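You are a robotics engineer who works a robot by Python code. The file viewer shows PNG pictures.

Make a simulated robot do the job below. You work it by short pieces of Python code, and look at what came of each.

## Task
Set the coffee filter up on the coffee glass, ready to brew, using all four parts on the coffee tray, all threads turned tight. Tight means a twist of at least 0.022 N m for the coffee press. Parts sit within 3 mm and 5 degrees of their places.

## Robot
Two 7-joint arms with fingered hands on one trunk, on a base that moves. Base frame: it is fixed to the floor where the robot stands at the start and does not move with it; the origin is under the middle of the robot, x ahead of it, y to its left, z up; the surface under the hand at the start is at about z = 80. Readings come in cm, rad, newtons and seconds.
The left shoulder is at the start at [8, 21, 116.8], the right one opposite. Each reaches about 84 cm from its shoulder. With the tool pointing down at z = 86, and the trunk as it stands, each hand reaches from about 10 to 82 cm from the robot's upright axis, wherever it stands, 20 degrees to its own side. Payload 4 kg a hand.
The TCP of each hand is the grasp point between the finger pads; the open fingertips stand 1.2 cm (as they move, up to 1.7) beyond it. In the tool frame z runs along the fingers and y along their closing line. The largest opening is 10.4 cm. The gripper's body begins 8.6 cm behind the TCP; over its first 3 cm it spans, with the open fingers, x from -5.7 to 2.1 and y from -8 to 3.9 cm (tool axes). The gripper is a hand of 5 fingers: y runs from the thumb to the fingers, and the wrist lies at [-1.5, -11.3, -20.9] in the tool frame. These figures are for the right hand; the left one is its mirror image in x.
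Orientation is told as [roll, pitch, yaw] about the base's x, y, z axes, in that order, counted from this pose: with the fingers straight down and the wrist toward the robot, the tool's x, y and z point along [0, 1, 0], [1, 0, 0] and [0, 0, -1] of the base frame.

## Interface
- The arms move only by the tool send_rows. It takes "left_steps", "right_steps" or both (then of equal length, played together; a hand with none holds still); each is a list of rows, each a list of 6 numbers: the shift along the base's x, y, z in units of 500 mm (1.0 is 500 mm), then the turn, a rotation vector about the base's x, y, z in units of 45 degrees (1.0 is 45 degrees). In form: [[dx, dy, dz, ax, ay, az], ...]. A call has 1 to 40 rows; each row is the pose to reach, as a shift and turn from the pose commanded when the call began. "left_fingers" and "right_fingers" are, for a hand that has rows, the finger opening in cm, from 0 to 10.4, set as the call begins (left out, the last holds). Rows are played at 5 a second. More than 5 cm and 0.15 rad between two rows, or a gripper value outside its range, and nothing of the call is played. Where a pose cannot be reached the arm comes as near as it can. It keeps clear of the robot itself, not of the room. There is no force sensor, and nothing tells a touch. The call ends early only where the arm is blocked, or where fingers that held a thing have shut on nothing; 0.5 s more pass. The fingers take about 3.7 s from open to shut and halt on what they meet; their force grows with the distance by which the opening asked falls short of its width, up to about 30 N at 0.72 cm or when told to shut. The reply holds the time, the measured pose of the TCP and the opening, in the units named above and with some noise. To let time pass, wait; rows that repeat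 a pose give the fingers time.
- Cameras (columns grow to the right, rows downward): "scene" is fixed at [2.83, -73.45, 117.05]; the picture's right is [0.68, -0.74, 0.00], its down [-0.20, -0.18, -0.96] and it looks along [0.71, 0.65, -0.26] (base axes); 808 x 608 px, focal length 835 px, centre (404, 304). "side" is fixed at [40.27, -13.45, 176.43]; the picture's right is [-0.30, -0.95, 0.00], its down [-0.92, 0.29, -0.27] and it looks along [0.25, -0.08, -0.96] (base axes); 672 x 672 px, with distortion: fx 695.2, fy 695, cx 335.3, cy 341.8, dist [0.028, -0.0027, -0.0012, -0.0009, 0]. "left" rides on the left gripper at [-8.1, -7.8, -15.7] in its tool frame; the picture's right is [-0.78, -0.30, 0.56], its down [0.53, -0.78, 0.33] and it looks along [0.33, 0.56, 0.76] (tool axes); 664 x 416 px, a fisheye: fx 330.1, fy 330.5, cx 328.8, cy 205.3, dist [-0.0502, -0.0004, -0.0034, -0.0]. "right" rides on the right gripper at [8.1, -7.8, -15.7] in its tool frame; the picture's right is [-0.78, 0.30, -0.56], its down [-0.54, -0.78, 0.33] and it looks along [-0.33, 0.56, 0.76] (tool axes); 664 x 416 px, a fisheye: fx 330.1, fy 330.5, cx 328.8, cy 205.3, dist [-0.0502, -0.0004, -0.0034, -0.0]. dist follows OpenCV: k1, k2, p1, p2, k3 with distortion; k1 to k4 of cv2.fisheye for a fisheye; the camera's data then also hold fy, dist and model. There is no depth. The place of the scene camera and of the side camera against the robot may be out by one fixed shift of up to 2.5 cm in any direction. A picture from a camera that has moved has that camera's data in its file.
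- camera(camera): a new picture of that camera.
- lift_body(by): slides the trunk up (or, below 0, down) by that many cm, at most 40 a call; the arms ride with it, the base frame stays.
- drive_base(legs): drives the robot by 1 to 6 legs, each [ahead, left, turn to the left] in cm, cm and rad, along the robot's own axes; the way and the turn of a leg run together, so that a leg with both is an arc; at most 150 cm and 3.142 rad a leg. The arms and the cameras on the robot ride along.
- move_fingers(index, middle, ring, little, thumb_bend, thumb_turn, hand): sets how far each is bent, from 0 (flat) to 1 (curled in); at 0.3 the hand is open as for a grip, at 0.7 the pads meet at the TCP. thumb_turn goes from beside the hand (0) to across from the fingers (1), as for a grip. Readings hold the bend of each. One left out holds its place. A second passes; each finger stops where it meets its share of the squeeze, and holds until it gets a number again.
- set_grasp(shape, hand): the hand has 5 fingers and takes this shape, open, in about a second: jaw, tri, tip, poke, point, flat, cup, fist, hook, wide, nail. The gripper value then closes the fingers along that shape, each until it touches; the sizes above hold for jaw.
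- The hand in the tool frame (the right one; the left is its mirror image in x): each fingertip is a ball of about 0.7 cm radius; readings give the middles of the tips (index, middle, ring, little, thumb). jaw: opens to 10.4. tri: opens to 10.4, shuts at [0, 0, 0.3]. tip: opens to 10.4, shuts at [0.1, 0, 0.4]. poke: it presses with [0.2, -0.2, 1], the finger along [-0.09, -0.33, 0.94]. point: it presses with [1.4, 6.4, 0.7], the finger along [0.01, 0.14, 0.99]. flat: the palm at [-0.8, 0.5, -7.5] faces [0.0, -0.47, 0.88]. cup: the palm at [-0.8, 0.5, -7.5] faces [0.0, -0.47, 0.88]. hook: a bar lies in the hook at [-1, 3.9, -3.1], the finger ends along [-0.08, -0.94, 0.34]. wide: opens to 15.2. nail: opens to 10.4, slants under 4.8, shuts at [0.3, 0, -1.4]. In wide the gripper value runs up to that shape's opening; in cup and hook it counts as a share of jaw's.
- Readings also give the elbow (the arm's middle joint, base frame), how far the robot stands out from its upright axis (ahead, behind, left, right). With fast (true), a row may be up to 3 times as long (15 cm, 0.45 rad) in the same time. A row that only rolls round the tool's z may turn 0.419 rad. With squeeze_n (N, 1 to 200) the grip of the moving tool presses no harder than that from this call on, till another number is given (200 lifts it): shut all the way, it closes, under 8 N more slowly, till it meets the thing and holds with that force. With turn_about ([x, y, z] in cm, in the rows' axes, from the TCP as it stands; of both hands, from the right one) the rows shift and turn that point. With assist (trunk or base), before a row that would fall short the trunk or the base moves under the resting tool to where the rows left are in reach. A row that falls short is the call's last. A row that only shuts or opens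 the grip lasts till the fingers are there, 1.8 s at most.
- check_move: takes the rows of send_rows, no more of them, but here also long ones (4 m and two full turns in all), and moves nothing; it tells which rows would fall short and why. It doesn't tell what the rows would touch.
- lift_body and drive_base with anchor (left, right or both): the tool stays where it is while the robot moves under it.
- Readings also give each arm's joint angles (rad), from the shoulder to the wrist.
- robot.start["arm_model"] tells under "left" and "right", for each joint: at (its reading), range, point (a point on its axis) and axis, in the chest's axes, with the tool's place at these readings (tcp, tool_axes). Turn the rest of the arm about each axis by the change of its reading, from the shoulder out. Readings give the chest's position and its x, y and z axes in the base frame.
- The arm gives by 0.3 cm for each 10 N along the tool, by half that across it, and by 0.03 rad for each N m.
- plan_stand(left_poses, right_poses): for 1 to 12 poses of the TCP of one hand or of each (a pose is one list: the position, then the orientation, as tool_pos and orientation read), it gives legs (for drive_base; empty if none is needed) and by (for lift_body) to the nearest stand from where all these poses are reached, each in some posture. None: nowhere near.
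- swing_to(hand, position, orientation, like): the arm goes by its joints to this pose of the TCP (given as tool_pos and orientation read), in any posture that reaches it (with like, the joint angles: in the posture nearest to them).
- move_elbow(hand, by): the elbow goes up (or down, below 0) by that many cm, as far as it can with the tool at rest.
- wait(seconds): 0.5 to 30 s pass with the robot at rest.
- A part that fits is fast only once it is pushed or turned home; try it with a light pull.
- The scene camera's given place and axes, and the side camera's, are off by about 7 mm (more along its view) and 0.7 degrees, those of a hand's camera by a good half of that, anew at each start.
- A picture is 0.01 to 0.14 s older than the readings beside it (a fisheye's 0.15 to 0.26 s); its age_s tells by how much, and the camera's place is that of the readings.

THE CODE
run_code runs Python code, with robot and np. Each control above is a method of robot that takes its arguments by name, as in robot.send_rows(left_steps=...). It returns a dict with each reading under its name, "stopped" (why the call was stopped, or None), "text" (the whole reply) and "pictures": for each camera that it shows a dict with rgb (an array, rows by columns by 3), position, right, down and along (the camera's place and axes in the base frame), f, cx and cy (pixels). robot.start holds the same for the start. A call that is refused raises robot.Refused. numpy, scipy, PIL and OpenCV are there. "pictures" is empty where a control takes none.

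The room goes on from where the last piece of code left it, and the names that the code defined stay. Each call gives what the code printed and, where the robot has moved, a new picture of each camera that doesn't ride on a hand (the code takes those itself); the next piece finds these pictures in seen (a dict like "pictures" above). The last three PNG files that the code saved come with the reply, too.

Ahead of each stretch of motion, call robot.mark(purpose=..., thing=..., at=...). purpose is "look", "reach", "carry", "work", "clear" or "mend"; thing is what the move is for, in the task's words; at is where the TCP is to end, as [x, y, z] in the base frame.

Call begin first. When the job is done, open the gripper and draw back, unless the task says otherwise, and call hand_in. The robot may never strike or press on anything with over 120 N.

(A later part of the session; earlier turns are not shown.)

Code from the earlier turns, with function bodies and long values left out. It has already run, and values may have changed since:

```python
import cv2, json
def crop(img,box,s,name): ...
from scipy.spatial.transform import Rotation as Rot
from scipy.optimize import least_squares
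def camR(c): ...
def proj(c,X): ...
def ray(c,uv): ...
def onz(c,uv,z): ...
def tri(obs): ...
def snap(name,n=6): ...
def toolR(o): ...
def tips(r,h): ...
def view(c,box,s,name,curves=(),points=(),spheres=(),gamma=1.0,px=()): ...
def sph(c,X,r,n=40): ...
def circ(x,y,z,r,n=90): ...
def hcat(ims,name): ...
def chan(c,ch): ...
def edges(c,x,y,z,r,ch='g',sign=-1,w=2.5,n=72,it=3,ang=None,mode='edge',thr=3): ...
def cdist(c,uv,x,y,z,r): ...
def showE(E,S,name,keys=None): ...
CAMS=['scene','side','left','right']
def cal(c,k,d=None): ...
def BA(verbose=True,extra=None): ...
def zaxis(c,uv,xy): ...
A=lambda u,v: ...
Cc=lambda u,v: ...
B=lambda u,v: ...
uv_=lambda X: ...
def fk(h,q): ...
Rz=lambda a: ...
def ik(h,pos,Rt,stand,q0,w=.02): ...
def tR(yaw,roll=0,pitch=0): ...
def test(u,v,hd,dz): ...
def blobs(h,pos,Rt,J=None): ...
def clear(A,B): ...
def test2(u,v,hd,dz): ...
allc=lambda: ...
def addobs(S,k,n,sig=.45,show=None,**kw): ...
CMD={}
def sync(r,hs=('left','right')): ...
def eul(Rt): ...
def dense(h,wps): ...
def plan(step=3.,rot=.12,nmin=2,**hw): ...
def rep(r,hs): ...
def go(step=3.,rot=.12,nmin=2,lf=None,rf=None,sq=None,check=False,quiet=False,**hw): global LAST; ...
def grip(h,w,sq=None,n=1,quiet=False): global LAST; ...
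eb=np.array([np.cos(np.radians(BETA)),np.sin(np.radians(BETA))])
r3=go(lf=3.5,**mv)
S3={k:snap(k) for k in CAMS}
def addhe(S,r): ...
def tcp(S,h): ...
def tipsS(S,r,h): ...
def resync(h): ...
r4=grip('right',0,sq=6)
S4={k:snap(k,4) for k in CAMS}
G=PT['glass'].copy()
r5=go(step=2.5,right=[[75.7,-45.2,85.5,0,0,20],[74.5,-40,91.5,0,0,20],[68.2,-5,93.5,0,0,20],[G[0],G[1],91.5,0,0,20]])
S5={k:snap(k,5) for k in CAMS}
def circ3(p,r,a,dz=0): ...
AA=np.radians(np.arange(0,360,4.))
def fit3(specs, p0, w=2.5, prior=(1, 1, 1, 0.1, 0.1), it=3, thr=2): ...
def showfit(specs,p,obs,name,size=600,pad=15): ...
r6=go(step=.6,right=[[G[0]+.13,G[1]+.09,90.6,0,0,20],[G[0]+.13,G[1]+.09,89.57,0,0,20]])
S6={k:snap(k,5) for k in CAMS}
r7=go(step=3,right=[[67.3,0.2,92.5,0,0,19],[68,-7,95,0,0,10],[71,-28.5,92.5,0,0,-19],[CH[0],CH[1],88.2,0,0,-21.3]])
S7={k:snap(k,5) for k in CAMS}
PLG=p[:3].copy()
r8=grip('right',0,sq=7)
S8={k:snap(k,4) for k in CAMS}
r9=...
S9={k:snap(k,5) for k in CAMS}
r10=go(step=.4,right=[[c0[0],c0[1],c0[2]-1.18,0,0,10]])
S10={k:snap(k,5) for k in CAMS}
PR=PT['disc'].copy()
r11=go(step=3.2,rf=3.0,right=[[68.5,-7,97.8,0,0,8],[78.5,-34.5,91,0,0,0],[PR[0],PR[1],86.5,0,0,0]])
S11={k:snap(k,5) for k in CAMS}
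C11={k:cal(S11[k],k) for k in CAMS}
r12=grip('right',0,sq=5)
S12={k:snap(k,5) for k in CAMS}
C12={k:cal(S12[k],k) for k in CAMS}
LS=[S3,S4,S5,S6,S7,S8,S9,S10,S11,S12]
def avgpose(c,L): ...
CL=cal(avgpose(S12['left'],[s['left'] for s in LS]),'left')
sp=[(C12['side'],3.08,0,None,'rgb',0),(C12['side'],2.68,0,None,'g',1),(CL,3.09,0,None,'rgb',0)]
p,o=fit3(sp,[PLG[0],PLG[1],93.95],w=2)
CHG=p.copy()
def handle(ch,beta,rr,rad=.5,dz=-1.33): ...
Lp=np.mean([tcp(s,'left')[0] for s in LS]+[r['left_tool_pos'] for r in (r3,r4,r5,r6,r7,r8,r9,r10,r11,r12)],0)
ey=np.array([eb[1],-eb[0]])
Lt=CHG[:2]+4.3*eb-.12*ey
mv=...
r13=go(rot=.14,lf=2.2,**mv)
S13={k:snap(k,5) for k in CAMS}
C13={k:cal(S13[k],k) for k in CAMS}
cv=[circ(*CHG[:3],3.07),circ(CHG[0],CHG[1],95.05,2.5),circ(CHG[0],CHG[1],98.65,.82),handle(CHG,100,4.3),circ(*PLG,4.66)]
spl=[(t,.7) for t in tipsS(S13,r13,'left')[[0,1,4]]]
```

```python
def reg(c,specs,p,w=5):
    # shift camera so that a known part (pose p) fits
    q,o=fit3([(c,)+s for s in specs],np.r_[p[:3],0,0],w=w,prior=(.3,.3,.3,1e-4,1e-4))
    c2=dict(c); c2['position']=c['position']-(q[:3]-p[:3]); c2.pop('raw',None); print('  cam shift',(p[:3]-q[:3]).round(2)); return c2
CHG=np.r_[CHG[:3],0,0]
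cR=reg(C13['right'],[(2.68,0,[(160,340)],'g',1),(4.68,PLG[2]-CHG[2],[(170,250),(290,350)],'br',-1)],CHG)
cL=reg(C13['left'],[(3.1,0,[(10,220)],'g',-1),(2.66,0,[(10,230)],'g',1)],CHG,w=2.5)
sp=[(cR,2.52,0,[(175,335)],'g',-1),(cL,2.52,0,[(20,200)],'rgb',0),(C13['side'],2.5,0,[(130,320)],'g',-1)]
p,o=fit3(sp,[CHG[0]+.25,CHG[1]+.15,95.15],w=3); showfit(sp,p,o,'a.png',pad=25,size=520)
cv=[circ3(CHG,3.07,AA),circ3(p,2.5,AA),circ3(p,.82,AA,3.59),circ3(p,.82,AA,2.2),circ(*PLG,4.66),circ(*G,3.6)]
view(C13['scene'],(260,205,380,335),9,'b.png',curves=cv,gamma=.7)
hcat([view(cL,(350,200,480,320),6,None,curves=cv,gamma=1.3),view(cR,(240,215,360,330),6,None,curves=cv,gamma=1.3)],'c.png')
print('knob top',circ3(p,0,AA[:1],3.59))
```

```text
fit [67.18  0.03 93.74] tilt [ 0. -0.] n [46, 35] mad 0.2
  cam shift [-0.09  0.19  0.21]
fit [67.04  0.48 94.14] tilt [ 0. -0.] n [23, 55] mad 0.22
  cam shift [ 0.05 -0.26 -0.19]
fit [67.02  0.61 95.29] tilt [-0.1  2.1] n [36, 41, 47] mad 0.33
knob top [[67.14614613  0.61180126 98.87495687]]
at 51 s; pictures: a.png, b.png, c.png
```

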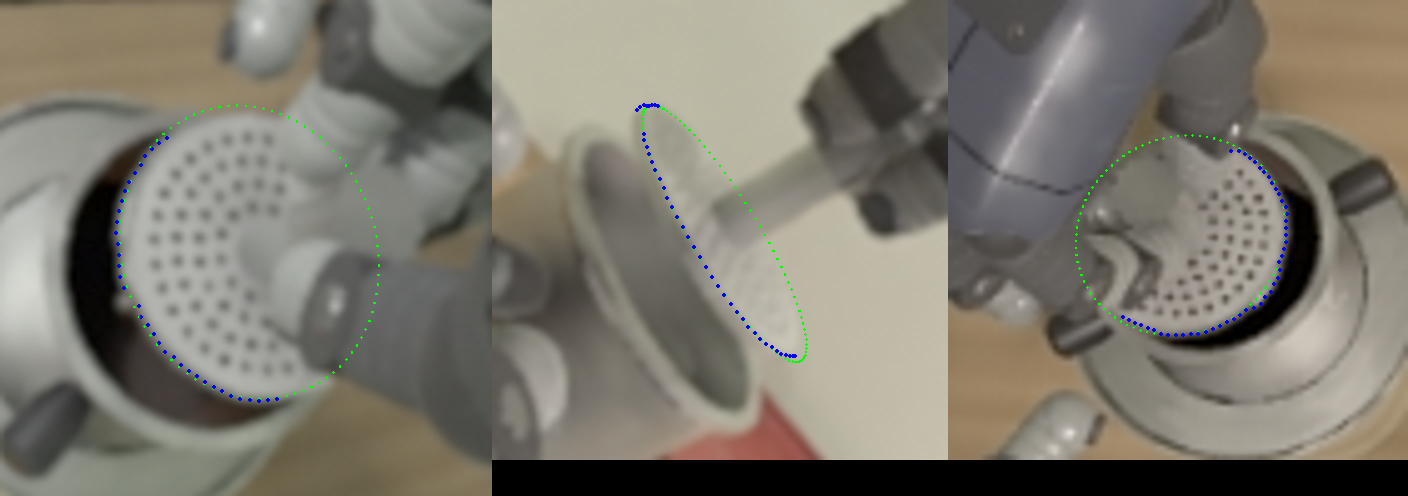

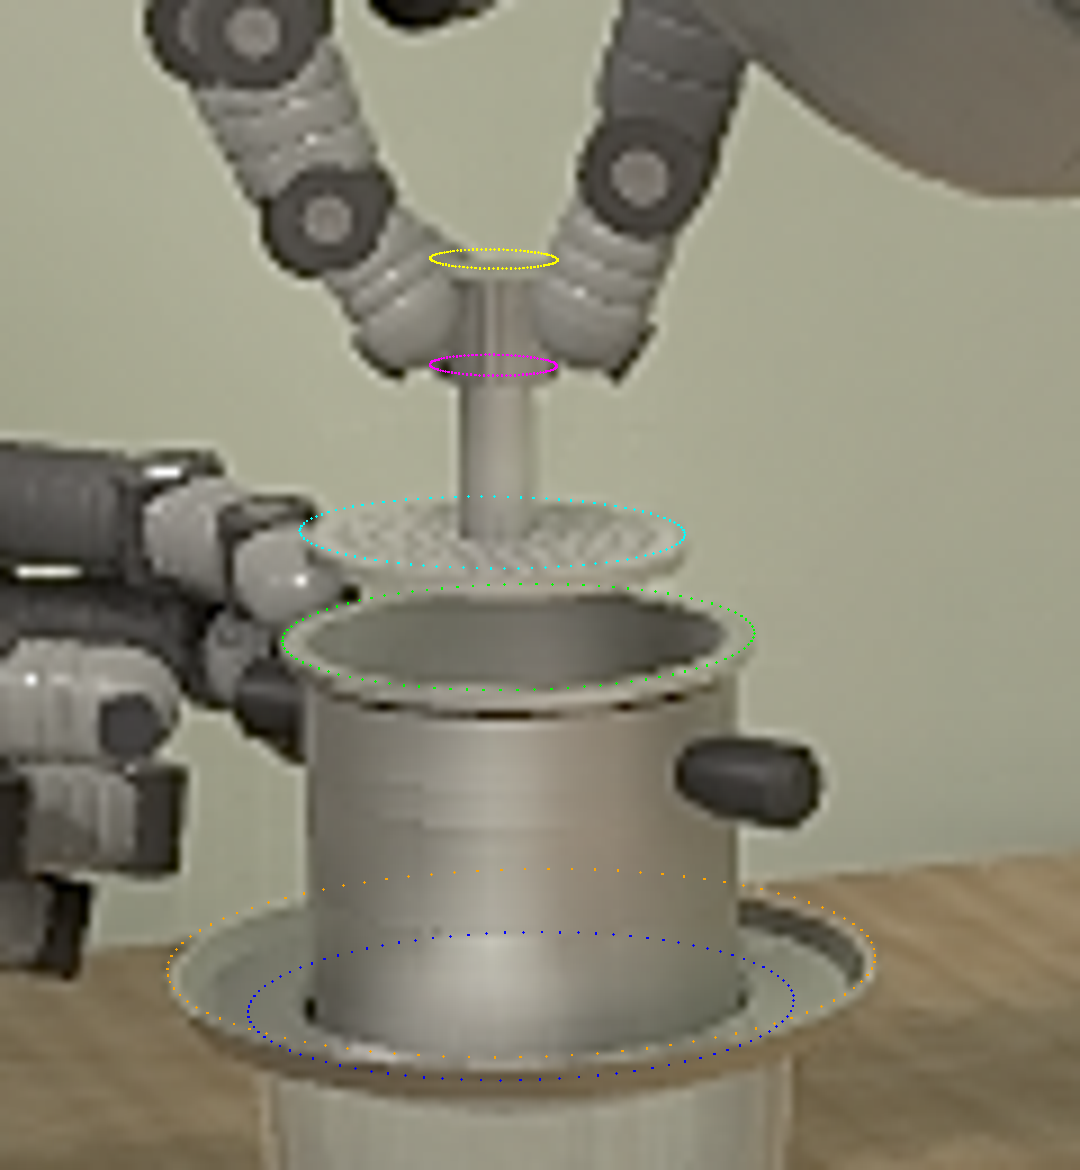

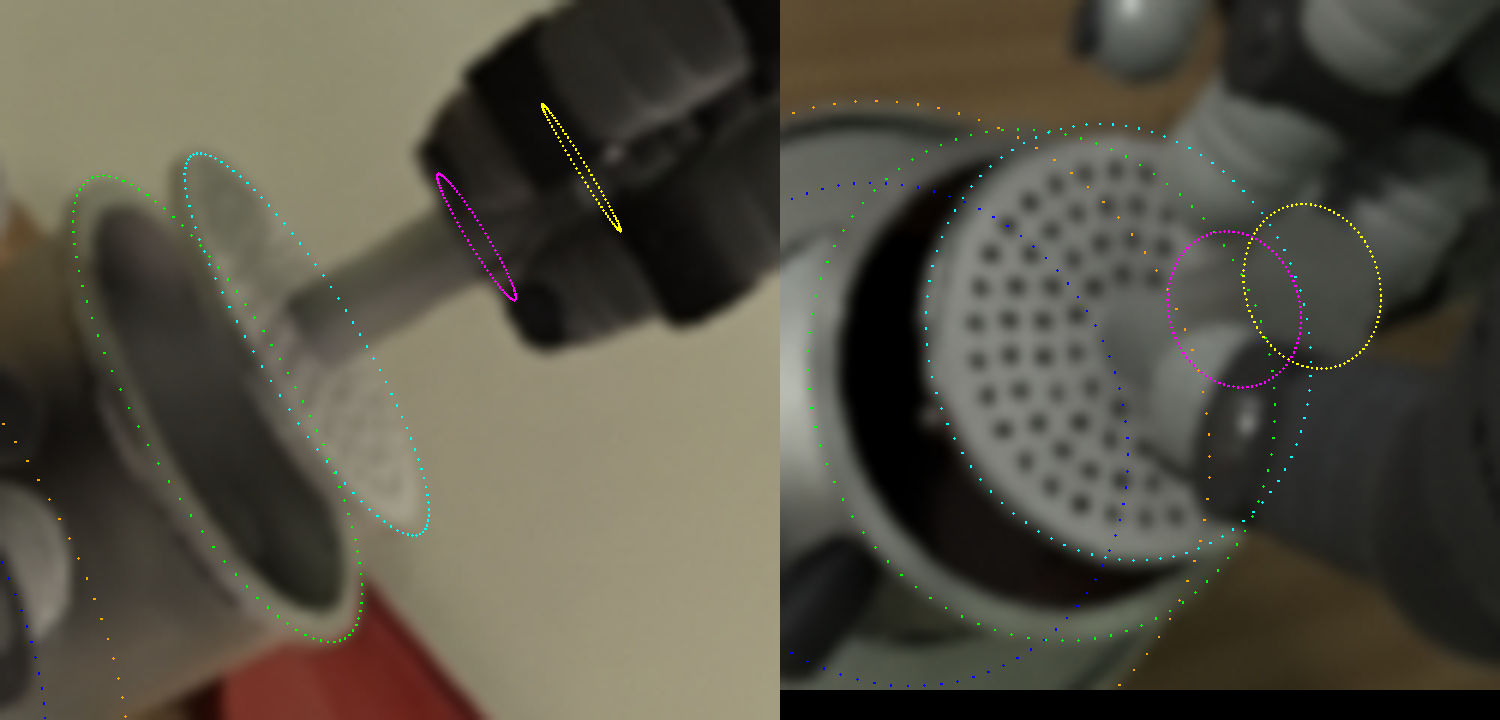

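```python
Lt2=np.r_[Lt+[-.03,0],92.53]
robot.mark(purpose='reach',thing='handle of the filter chamber, to steady it',at=[float(x) for x in Lt2])
Rc=CHG[:2]+[-.09,-.41]
go(step=.4,left=[[*Lt2,-90,0,10]],right=[[*Rc,97.65,0,0,120]])
Sa={k:snap(k,4) for k in ('scene','left')}
r14=grip('left',0,sq=6)
S14={k:snap(k,6) for k in CAMS}; C14={k:cal(S14[k],k) for k in CAMS}; addhe(S14,r14); print(tcp(S14,'right')[0],tcp(S14,'left')[0])
cv=[circ3(CHG,3.07,AA),circ(*CHG[:2],94.35,2.5),circ(*CHG[:2],97.94,.82),circ(*CHG[:2],96.55,.82),circ(*PLG,4.66)]
def look(C,cv):
    hcat([view(C['scene'],(270,215,370,335),8,None,curves=cv,gamma=.7),view(C['side'],(110,310,220,410),7,None,curves=cv,gamma=.8)],'a.png')
    view(C['left'],(290,190,480,370),6,'b.png',curves=cv)
    view(C['right'],(195,205,375,355),6,'c.png',curves=cv)
look(C14,cv)
```

```text
t 51.7 stopped: None ["left joints allow a turn about the tool's z of: [1.396, -2.967]", "right joints allow a turn about the tool's z of: [2.793, -0.873]"]
left pos [66.2, 4.49, 92.61] err [0.01 0.06 0.08] ori [-89.9   0.2  10.1] gap 2.3 
  tips [[-0.77, 1.8, 0.38], [0.92, 1.77, 0.26], [2.53, -0.62, -5.44], [3.6, -0.76, -6.12], [0.1, -1.92, 0.23]] 
  q [-0.141, -0.002, 0.403, 1.386, 1.686, -1.021, -0.22] elbow [21.94, 15.37, 94.83]
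right pos [66.88, -0.07, 97.67] err [-0.12  0.12  0.02] ori [  0.2  -0.4 120. ] gap 0.69 
  tips [[0.9, 1.0, 0.4], [-0.89, 1.21, 0.41], [-2.46, -0.46, -6.34], [-3.66, -0.63, -6.89], [-0.04, -1.2, 0.27]] 
  q [-0.038, 1.112, -0.731, 0.874, 1.321, -1.712, -1.375] elbow [50.74, -26.7, 110.29]
t 53.4 stopped: None ["left joints allow a turn about the tool's z of: [1.396, -2.967]"]
left pos [66.3, 4.3, 92.61] err [ 0.11 -0.13  0.08] ori [-89.9   0.2  10.1] gap 0.57 
  tips [[-0.76, 0.66, 0.35], [0.89, 1.04, 0.48], [2.45, -0.66, -5.92], [3.6, -0.78, -6.53], [0.0, -1.0, 0.22]] 
  q [-0.143, -0.005, 0.401, 1.388, 1.688, -1.018, -0.218] elbow [22.32, 15.56, 94.86]
[67.09308515 -0.13962455 97.69845249] [66.25845536  4.3798771  92.48173515]
at 53 s; pictures: scene, side, a.png, b.png, c.png
```

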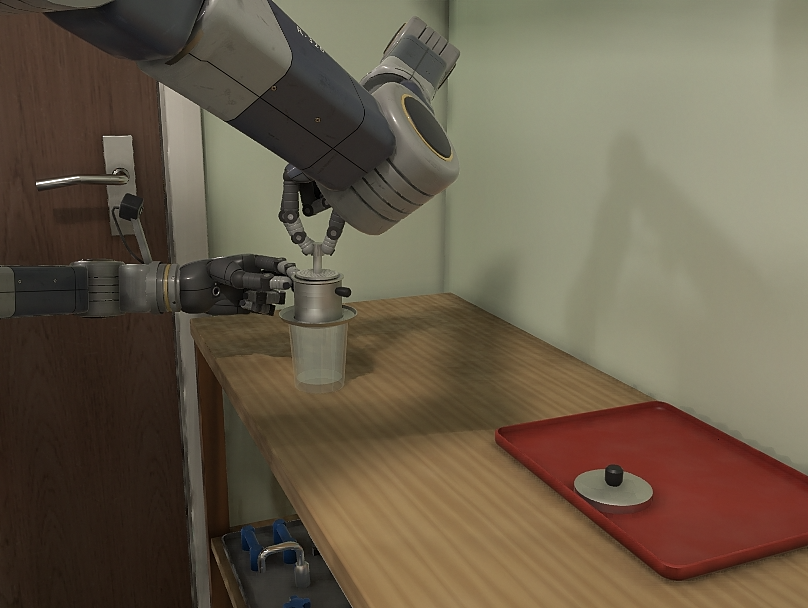

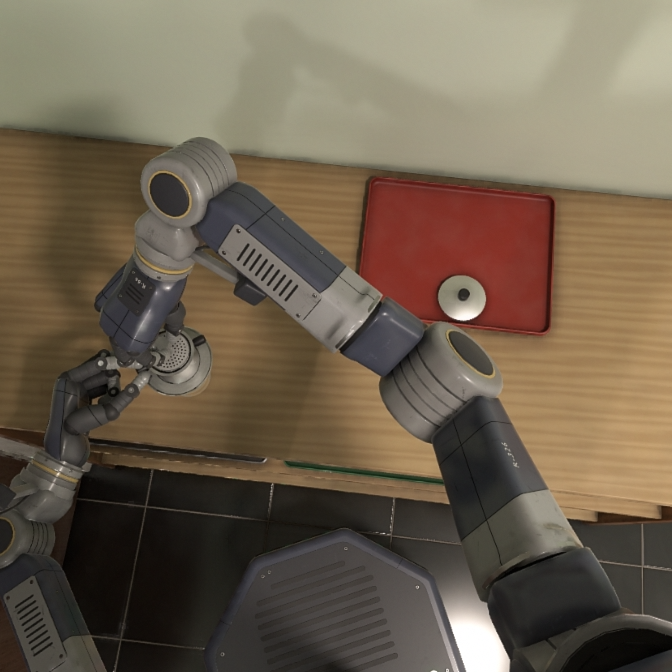

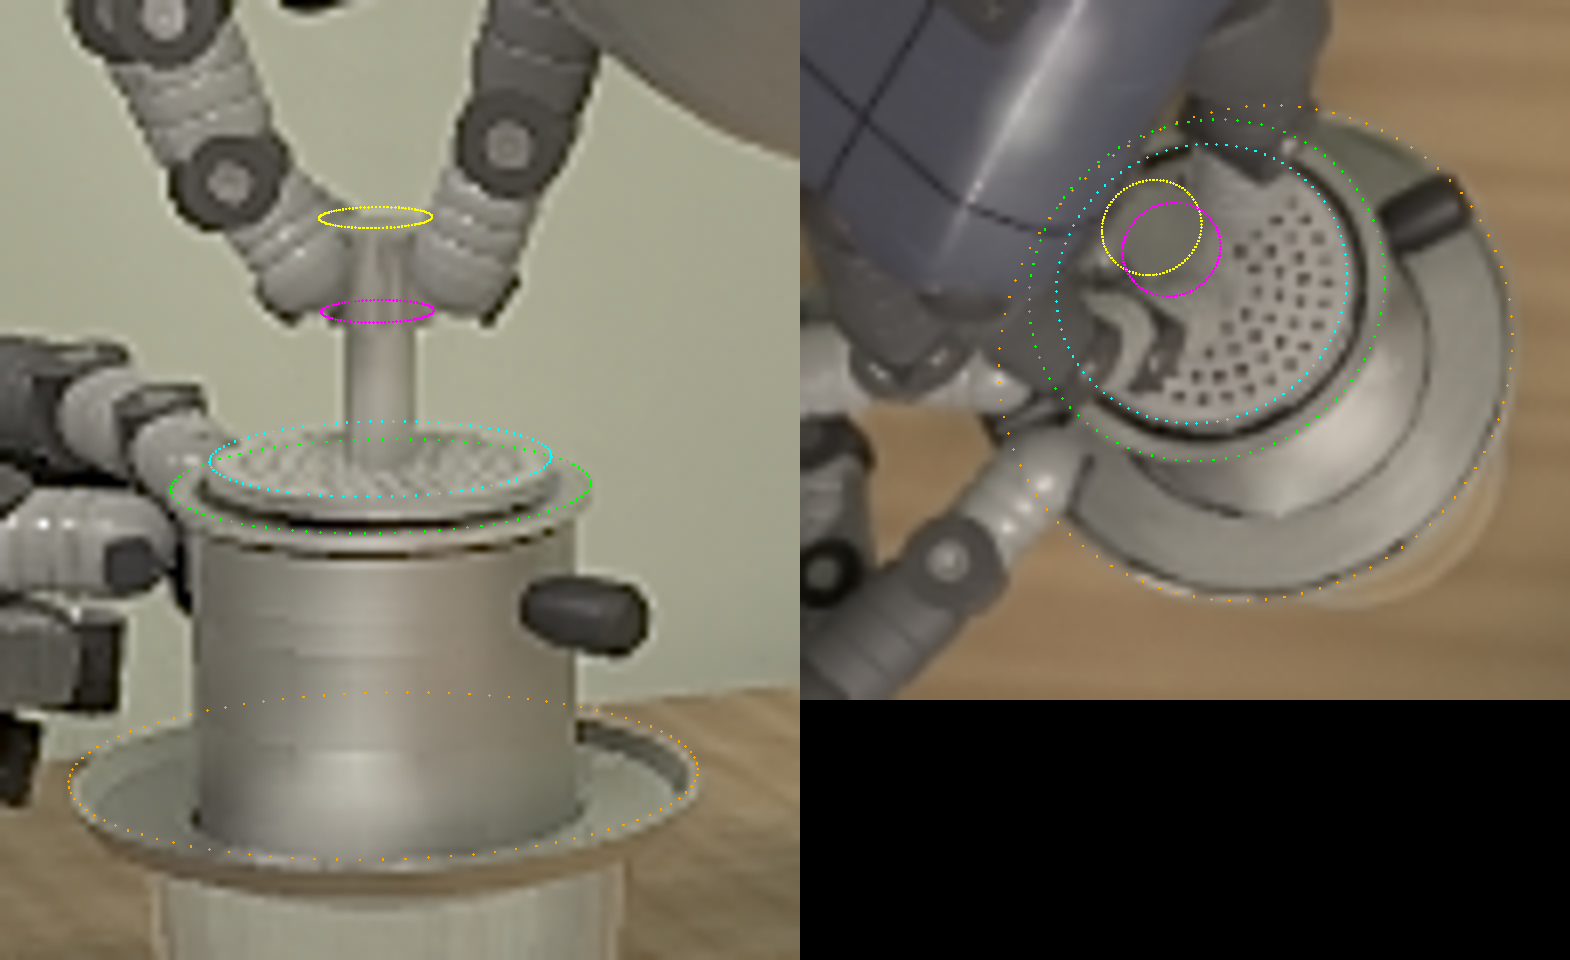

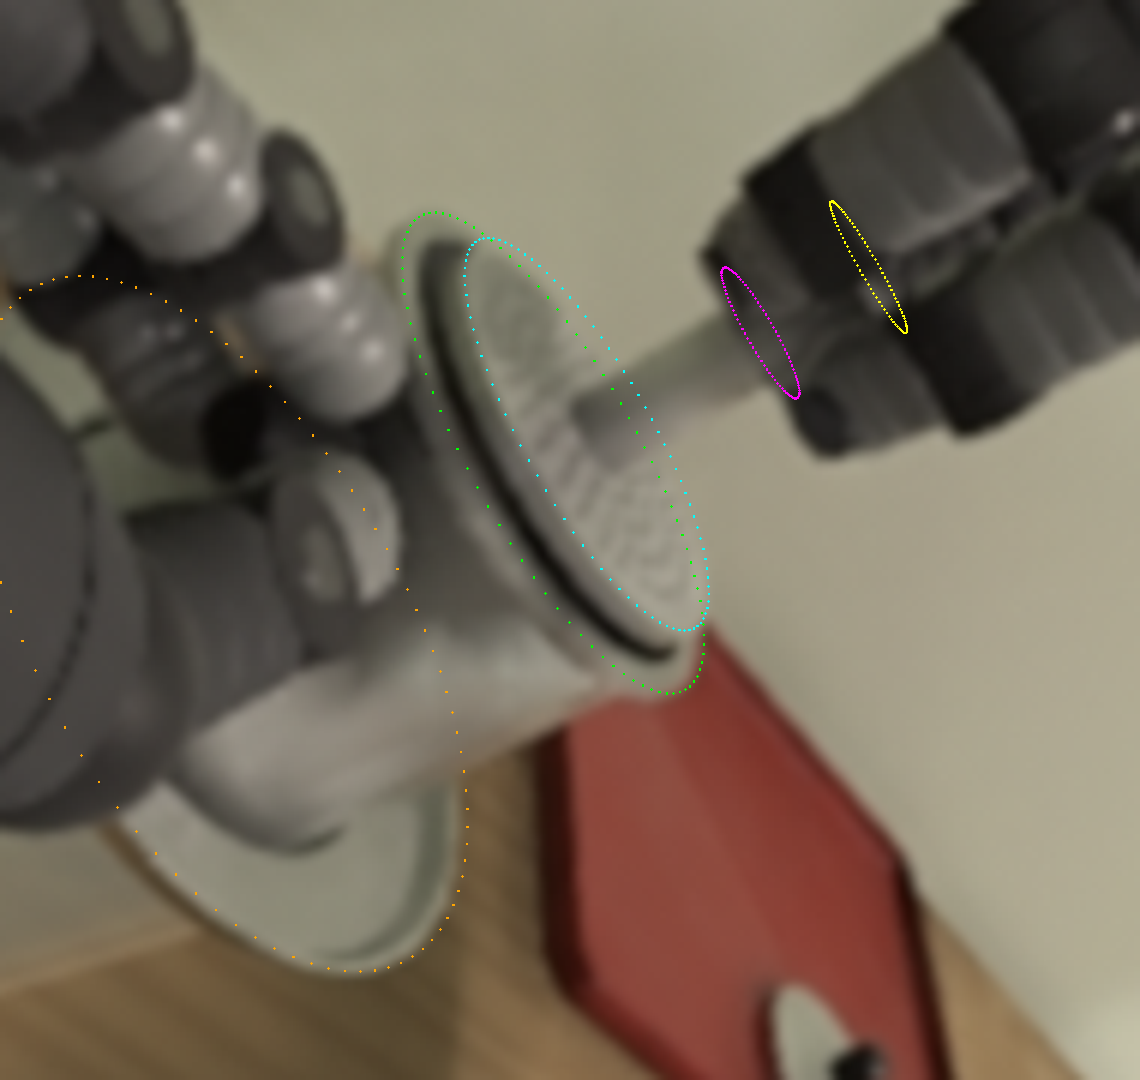

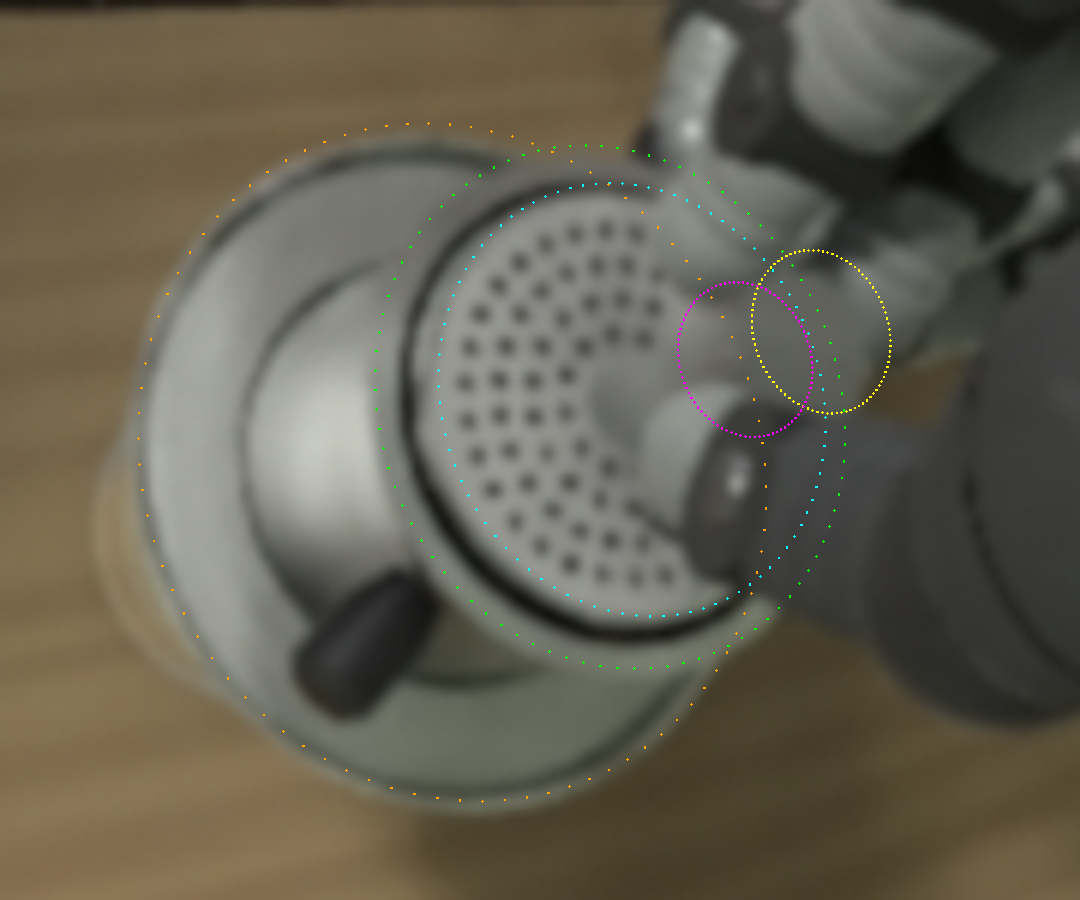

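```python
from scipy.ndimage import gaussian_laplace, maximum_filter
def holes(c,x,y,z,rmax=2.35,thr=.035):
    im=np.log(chan(c,'l')+8); L=gaussian_laplace(im,1.15)
    from scipy.ndimage import gaussian_filter as gf
    a=gf(im,1.15,order=(0,2)); b=gf(im,1.15,order=(2,0)); d=gf(im,1.15,order=(1,1)); mn=(a+b)/2-np.sqrt(((a-b)/2)**2+d*d)
    m=(L==maximum_filter(L,3))&(L>thr)&(mn>.22*L); v,u=np.nonzero(m[1:-1,1:-1]); u+=1; v+=1
    du=.5*(L[v,u-1]-L[v,u+1])/(L[v,u-1]-2*L[v,u]+L[v,u+1]); dv=.5*(L[v-1,u]-L[v+1,u])/(L[v-1,u]-2*L[v,u]+L[v+1,u])
    uv=np.c_[u+du,v+dv]; Q=onz(c,uv,z); k=np.hypot(Q[:,0]-x,Q[:,1]-y)<rmax
    return uv[k],Q[k]
uv,Q=holes(C11['right'],81.23,-37.69,80.66); print(len(uv))
def ringfit(Q,c0):
    f=least_squares(lambda p:np.min(np.abs(np.hypot(Q[:,0]-p[0],Q[:,1]-p[1])[:,None]-(p[2]+p[3]*np.arange(4))),1),[*c0,.82,.42],loss='cauchy',f_scale=.03); return f.x
rf_=ringfit(Q,[81.23,-37.69]); print(rf_)
rr=np.hypot(Q[:,0]-rf_[0],Q[:,1]-rf_[1]); an=np.arctan2(Q[:,1]-rf_[1],Q[:,0]-rf_[0]); print(np.sort(rr).round(2))
RINGS=[]
for i in range(4):
    k=np.abs(rr-rf_[2]-rf_[3]*i)<.1; sc=[(abs(np.mean(np.exp(1j*n*an[k]))),n) for n in range(6,40)]; s,n=max(sc); ph=np.angle(np.mean(np.exp(1j*n*an[k])))/n
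    print(i,k.sum(),rr[k].mean().round(3),n,round(s,2),np.degrees(ph).round(1)); RINGS.append((rr[k].mean(),n,ph))
uv2,Q2=holes(C14['right'],67.2,0.1,94.2)
hcat([view(C11['right'],(240,235,320,320),8,None,px=uv),view(C14['right'],(255,225,340,315),8,None,px=uv2)],'a.png')
```

```text
68
[ 81.19818606 -37.67772236   0.79332542   0.40371395]
[0.65 0.79 0.79 0.79 0.79 0.79 0.8  0.8  0.8  0.8  1.18 1.19 1.19 1.19 1.19 1.2  1.2  1.2  1.2  1.2  1.2  1.2  1.2  1.21 1.59 1.59 1.59 1.59 1.59
 1.59 1.6  1.6  1.6  1.6  1.6  1.6  1.6  1.6  1.6  1.6  1.6  1.6  1.61 1.73 1.96 2.   2.   2.   2.   2.   2.   2.   2.   2.   2.   2.   2.   2.
 2.01 2.01 2.01 2.01 2.01 2.02 2.02 2.03 2.04 2.13]
0 9 0.795 12 0.98 5.7
1 14 1.197 18 0.99 5.3
2 19 1.599 25 0.92 -6.4
3 23 2.005 31 0.98 -4.1
at 53 s; pictures: a.png
```

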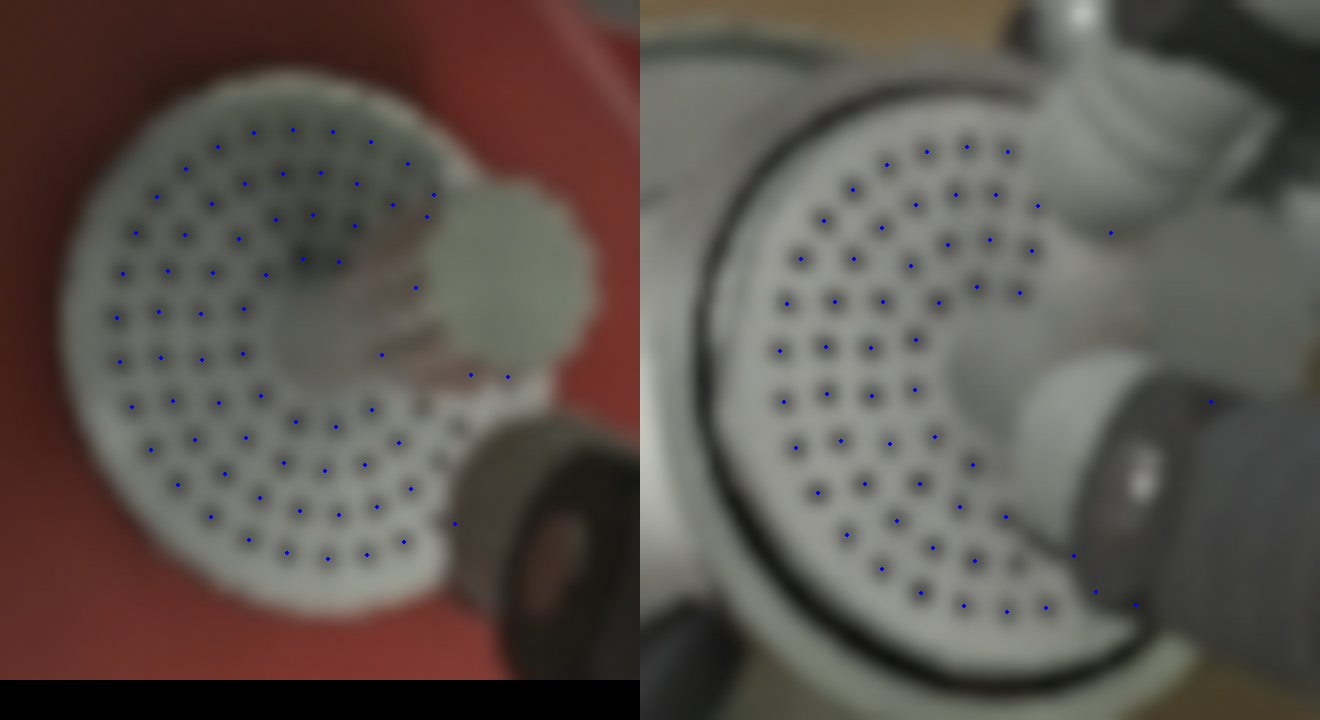

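```python
from scipy.spatial import cKDTree
ph=[]
for i,(r_,n,p_) in enumerate(RINGS):
    k=np.abs(rr-.8-.4*i)<.03; e=np.angle(np.exp(1j*n*(an[k]-p_))); ph.append(p_+np.median(e)/n)
HP=np.array([[(.8+.4*i)*np.cos(ph[i]+2*np.pi*j/n),(.8+.4*i)*np.sin(ph[i]+2*np.pi*j/n),0] for i,n in enumerate((12,18,25,31)) for j in range(n)])
def hp(p): return p[:3]+HP@(Rot.from_rotvec([p[3],p[4],0]).as_matrix()@Rz(p[5])).T
def presspose(S,guess,thr=.03,verbose=True,tp=.05):
    c=cal(S['right'],'right'); uv,Q=holes(c,*guess,rmax=2.5,thr=thr)
    best=[]
    for dx in np.arange(-.6,.61,.04):
        for dy in np.arange(-.6,.61,.04):
            rr=np.hypot(Q[:,0]-guess[0]-dx,Q[:,1]-guess[1]-dy); d=np.min(np.abs(rr[:,None]-[.8,1.2,1.6,2.]),1); best.append((np.sum(np.exp(-(d/.05)**2)),dx,dy))
    _,dx,dy=max(best); p=np.array([guess[0]+dx,guess[1]+dy,guess[2],0,0,0.]); sc=[]
    ths=np.radians(np.arange(0,360,1.))
    for t in ths:
        p[5]=t; d,_=cKDTree(hp(p)[:,:2]).query(Q[:,:2]); sc.append(np.sum(np.exp(-(d/.08)**2)))
    sc=np.array(sc); cand=[i for i in np.argsort(-sc) if sc[i]>=sc[i-1] and sc[i]>=sc[(i+1)%360]][:6]; sols=[]
    for i in cand:
        q=p.copy(); q[5]=ths[i]
        for it in range(2):
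            d,j=cKDTree(proj(c,hp(q))).query(uv); k=d<(1.8 if it==0 else 1.)
            f=least_squares(lambda q:np.r_[(proj(c,hp(q)[j[k]])-uv[k]).ravel(),q[3:5]/tp*.1],q,loss='soft_l1',f_scale=.15); q=f.x
        d,j=cKDTree(proj(c,hp(q))).query(uv); sols.append((np.sum(np.exp(-(d/.3)**2)),int(k.sum()),q))
    sols.sort(key=lambda s:-s[0]); q=sols[0][2]; t,Rt=tcp(S,'right'); yaw=eul(Rt)[2]
    top=circ3(q,0,AA[:1],3.59)[0]; ax=(top-q[:3])/3.59
    out=dict(q=q,disc=(q[:3]-t)@Rt,top=(top-t)@Rt,th=np.degrees(q[5])%360,rel=(np.degrees(q[5])-yaw+180)%360-180,yaw=yaw)
    if verbose: print('press',q[:3].round(2),'tilt',np.degrees(q[3:5]).round(1),'theta %.1f rel %.1f'%(out['th'],out['rel']),'| in tool disc',out['disc'].round(2),'top',out['top'].round(2),'| score',[(round(s[0],1),int(np.degrees(s[2][5])%360)) for s in sols[:2]],sols[0][1])
    return out
presspose(S11,[81.2,-37.7,80.66]);presspose(S12,[81.2,-37.7,80.66]);presspose(S13,[67.2,.4,95.1]);presspose(S14,[67.2,.1,94.2])
robot.mark(purpose='carry',thing='coffee press onto the stud in the filter chamber',at=[float(Rc[0]),float(Rc[1]),94.5])
r15=go(step=.6,right=[[*Rc,94.65,0,0,120]])
S15={k:snap(k,6) for k in CAMS}; C15={k:cal(S15[k],k) for k in CAMS}
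pp=presspose(S15,[67.2,.1,91.2])
cv=[circ3(CHG,3.07,AA),circ(*CHG[:2],94.8,.82),circ(*PLG,4.66)]
look(C15,cv)
```

```text
press [ 81.19 -37.67  80.68] tilt [ 0.4 -0.1] theta 0.1 rel 0.3 | in tool disc [ 0.2  -0.02  5.8 ] top [ 0.17 -0.01  2.21] | score [(np.float64(51.4), 0), (np.float64(34.3), 302)] 64
press [ 81.27 -37.79  80.68] tilt [0.8 1.6] theta 1.0 rel 1.1 | in tool disc [-0.04  0.05  3.36] top [-0.1   0.17 -0.23] | score [(np.float64(39.9), 1), (np.float64(27.7), 302)] 51
press [67.19  0.47 95.1 ] tilt [0.6 1.1] theta 120.4 rel 0.3 | in tool disc [-0.08  0.16  3.42] top [-0.11  0.12 -0.17] | score [(np.float64(42.4), 120), (np.float64(28.6), 62)] 50
press [67.06  0.06 94.27] tilt [0.8 0.9] theta 120.4 rel 0.3 | in tool disc [-0.08  0.16  3.42] top [-0.09  0.12 -0.17] | score [(np.float64(42.2), 120), (np.float64(28.3), 62)] 51
t 55.3 stopped: None ["right joints allow a turn about the tool's z of: [2.967, -0.698]"]
right pos [66.99, -0.13, 94.6] err [-0.01  0.06 -0.05] ori [  0.2  -0.4 120. ] gap 0.69 
  tips [[0.9, 1.0, 0.4], [-0.89, 1.21, 0.41], [-2.46, -0.46, -6.34], [-3.66, -0.63, -6.89], [-0.04, -1.2, 0.27]] 
  q [-0.042, 1.07, -0.74, 0.843, 1.299, -1.669, -1.428] elbow [50.03, -26.71, 109.05]
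press [66.99 -0.08 91.36] tilt [ 1.9 -1.7] theta 119.4 rel -0.6 | in tool disc [-0.12  0.11  3.32] top [ 0.05  0.09 -0.26] | score [(np.float64(6.3), 119), (np.float64(4.9), 59)] 12
at 55 s; pictures: scene, side, a.png, b.png, c.png
```

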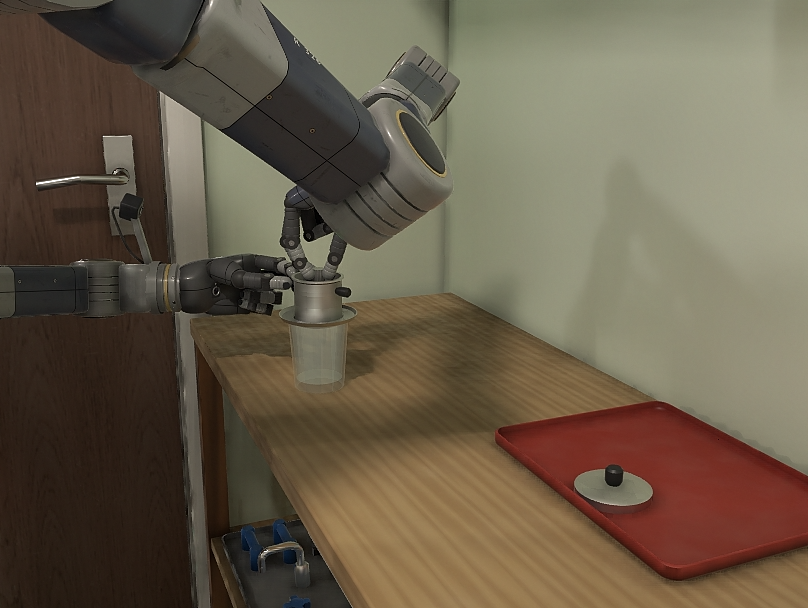

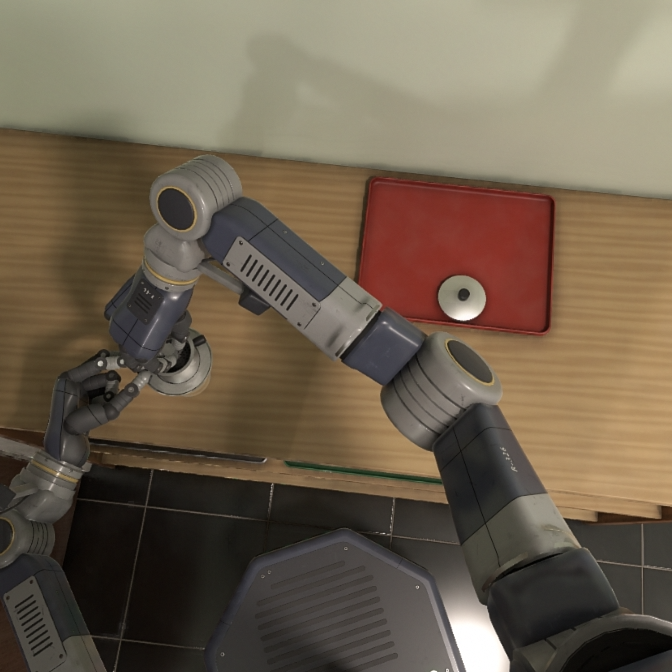

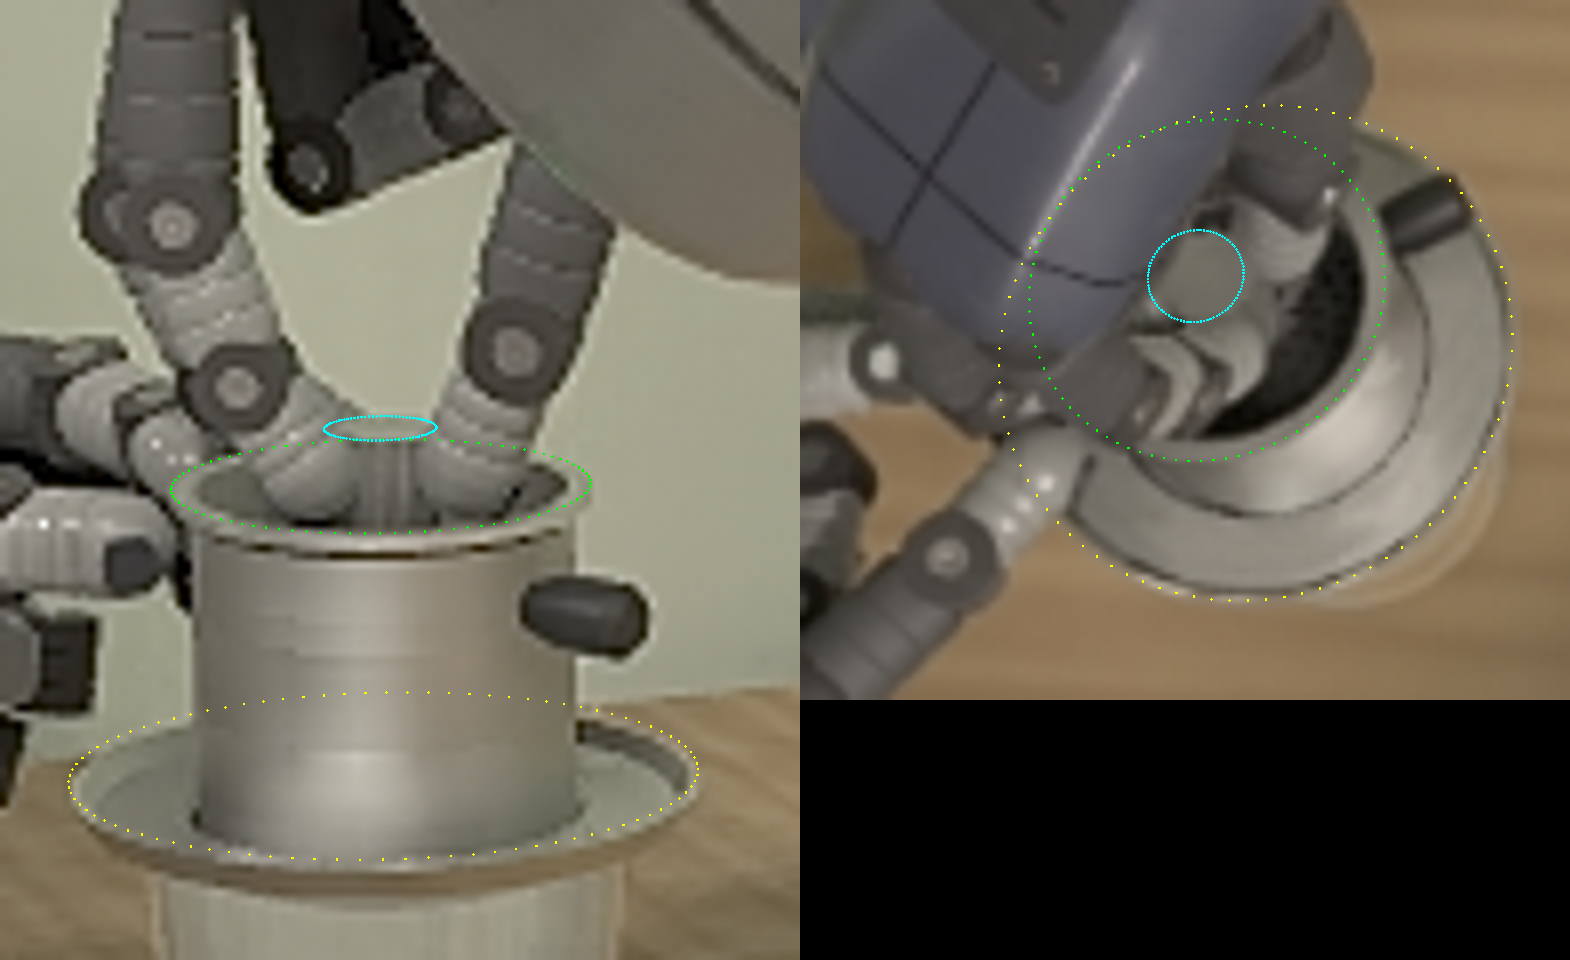

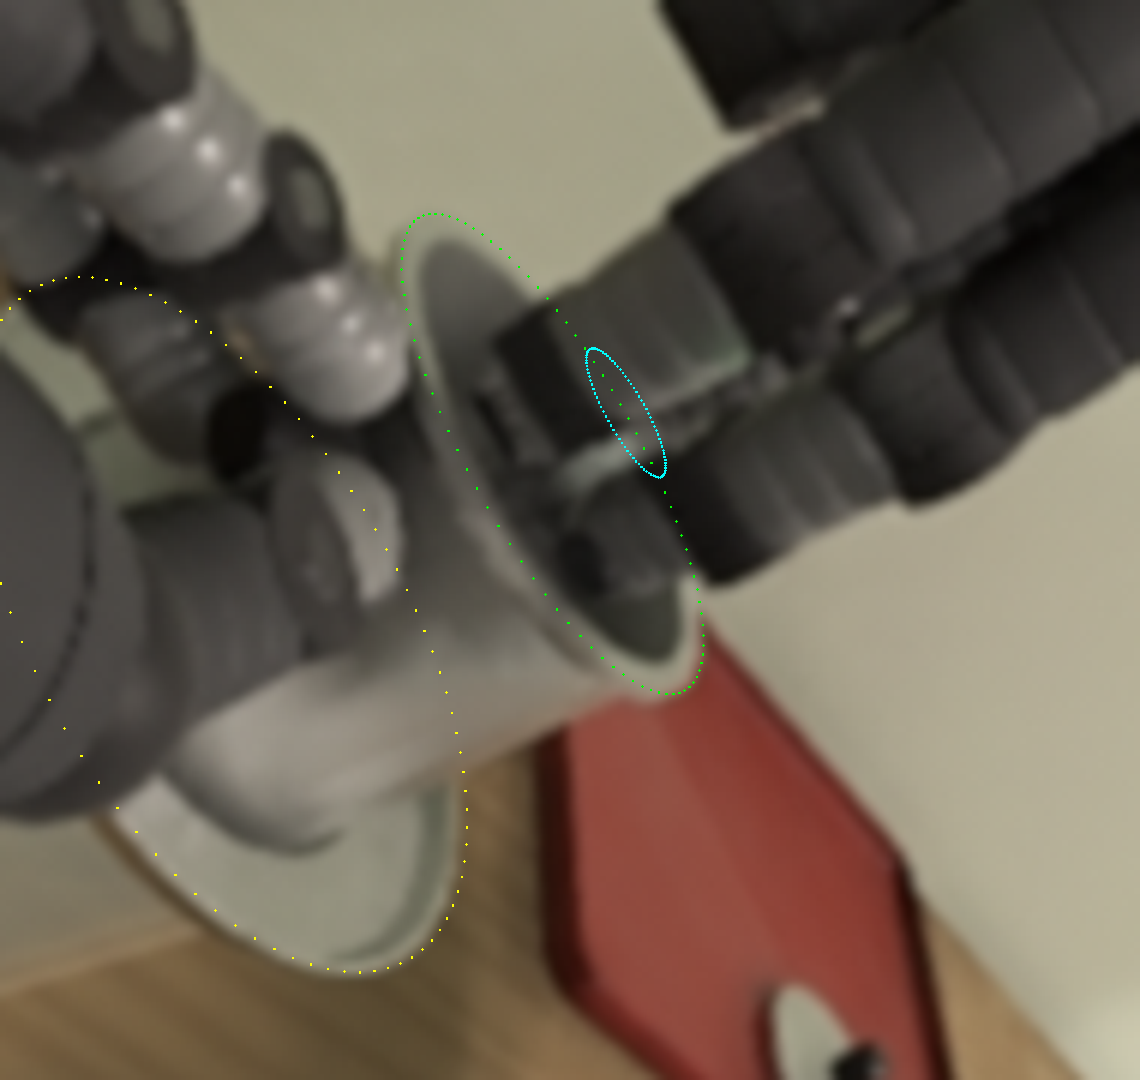

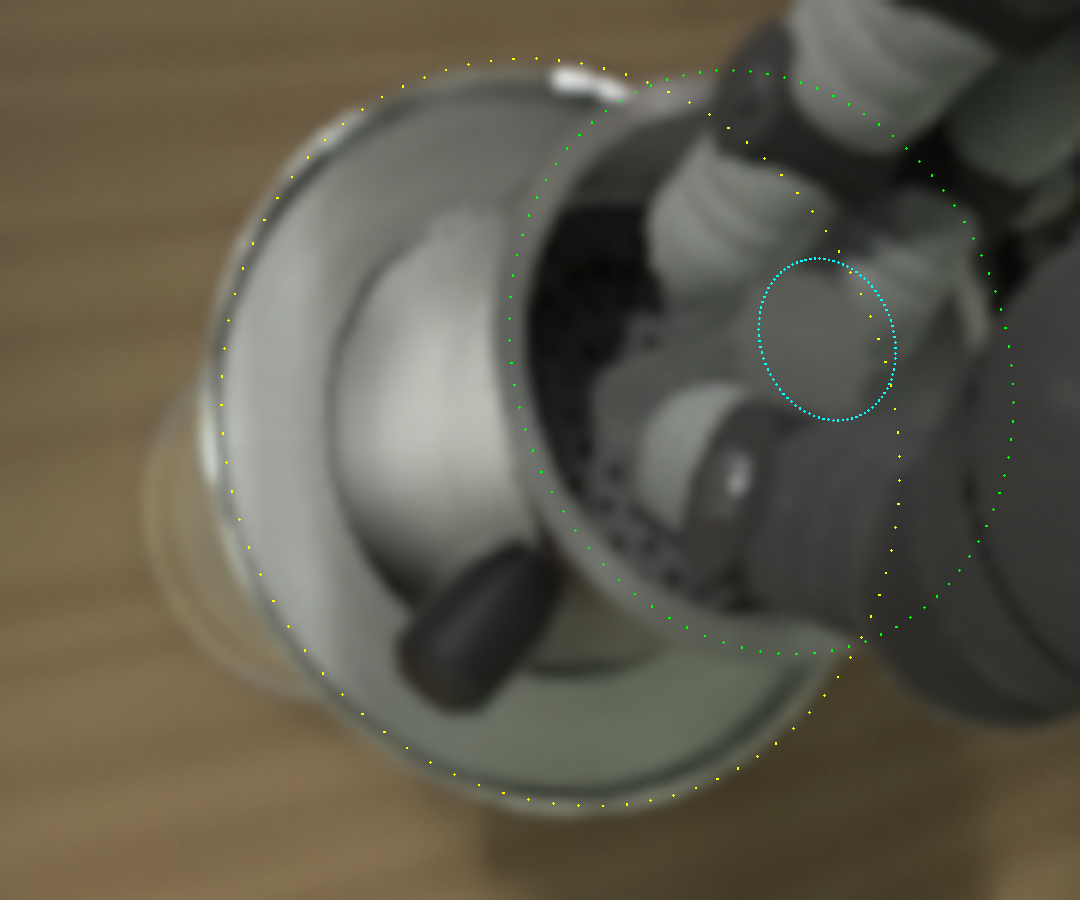

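```python
def shift(a,b,box):
    x0,y0,x1,y1=box; A=chan(a,'l').astype(np.float32); Bm=chan(b,'l').astype(np.float32)
    T=A[y0:y1,x0:x1]; m=cv2.matchTemplate(Bm[y0-8:y1+8,x0-8:x1+8],T,cv2.TM_CCOEFF_NORMED); j,i=np.unravel_index(m.argmax(),m.shape)
    W=np.array([[1,0,x0+i-8],[0,1,y0+j-8]],np.float32)
    try: cc,W=cv2.findTransformECC(T,Bm,W,cv2.MOTION_TRANSLATION,(3,100,1e-6),None,1)
    except Exception as e: cc=0
    return (W[:,2]-[x0,y0]).round(2).tolist(),round(float(cc),2)
def enh(c,box,s,px=(),curves=()):
    from scipy.ndimage import gaussian_filter as gf
    L=np.log(chan(c,'l')+3); H=(L-gf(L,3))*330+128+(gf(L,3)-4)*25; c2=dict(c); c2['rgb']=np.repeat(H.clip(0,255).astype(np.uint8)[...,None],3,2)
    return view(c2,box,s,None,px=px,curves=curves)
def snapall(nr=30): return {k:snap(k,nr if k=='right' else 8) for k in CAMS}
for S,r in((S13,r13),(S14,r14)): print((proj(cal(S['scene'],'scene'),tips(r,'right')[[0,4]])+.5-[270,215])*8,(proj(cal(S['scene'],'scene'),tipsS(S,r,'right')[[0,4]])+.5-[270,215])*8)
S15=snapall()
robot.mark(purpose='work',thing='coffee press: set it on its thread',at=[float(Rc[0]),float(Rc[1]),94.35])
r16=go(step=.15,right=[[*Rc,94.35,0,0,120]])
S16=snapall(); C16={k:cal(S16[k],k) for k in CAMS}
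def cmp(A,B):
    print('scene: finger',shift(A['scene'],B['scene'],(279,236,303,250)),'thumb',shift(A['scene'],B['scene'],(326,252,344,266)),'knob',shift(A['scene'],B['scene'],(314,264,324,274)),'handle',shift(A['scene'],B['scene'],(332,284,354,299)))
    print('right: disc',shift(A['right'],B['right'],(294,272,301,290)),'thumb',shift(A['right'],B['right'],(302,270,325,298)),'index',shift(A['right'],B['right'],(305,225,335,250)),'handle',shift(A['right'],B['right'],(258,298,285,328)))
cmp(S15,S16)
presspose(S15,[67.1,.1,91.2],thr=.015);presspose(S16,[67.1,.1,91.0],thr=.015)
hcat([enh(S15['right'],(270,220,360,315),8),enh(S16['right'],(270,220,360,315),8)],'a.png')
hcat([view(cal(S['scene'],'scene'),(270,225,370,335),8,None,curves=cv,gamma=.7) for S in(S15,S16)],'b.png')
```

```text
[[286.28625326 210.71974585]
 [451.50513955 198.5416931 ]] [[293.45040074 210.49514554]
 [458.54016196 198.30224457]]
[[292.47850908 273.48243078]
 [457.99221439 261.02469802]] [[307.26704955 271.81537345]
 [472.56566689 259.37615981]]
t 56.0 stopped: None ["right joints allow a turn about the tool's z of: [2.967, -0.698]"]
right pos [66.93, -0.07, 94.28] err [-0.07  0.12 -0.07] ori [  0.1  -0.5 120. ] gap 0.68 
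  tips [[0.9, 1.0, 0.4], [-0.89, 1.21, 0.41], [-2.46, -0.46, -6.34], [-3.66, -0.63, -6.89], [-0.04, -1.2, 0.27]] 
  q [-0.044, 1.065, -0.742, 0.841, 1.297, -1.663, -1.431] elbow [49.83, -26.65, 109.11]
scene: finger ([0.25, 1.62], 0.91) thumb ([0.2, 1.63], 0.98) knob ([0.34, 1.69], 0.94) handle ([0.14, -0.05], 1.0)
right: disc ([0.08, -1.0], 0.95) thumb ([-0.05, 0.07], 1.0) index ([-0.06, -0.01], 1.0) handle ([0.04, -1.08], 1.0)
press [67.37 -0.21 91.31] tilt [ 2.2 -0.1] theta 242.3 rel 122.2 | in tool disc [-0.38 -0.19  3.38] top [-0.29 -0.28 -0.21] | score [(np.float64(5.7), 242), (np.float64(5.2), 57)] 10
press [67.31 -0.12 90.87] tilt [3.2 2.1] theta 243.6 rel 123.5 | in tool disc [-0.39 -0.08  3.44] top [-0.38 -0.3  -0.14] | score [(np.float64(4.0), 243), (np.float64(3.7), 55)] 9
at 56 s; pictures: scene, side, a.png, b.png
```

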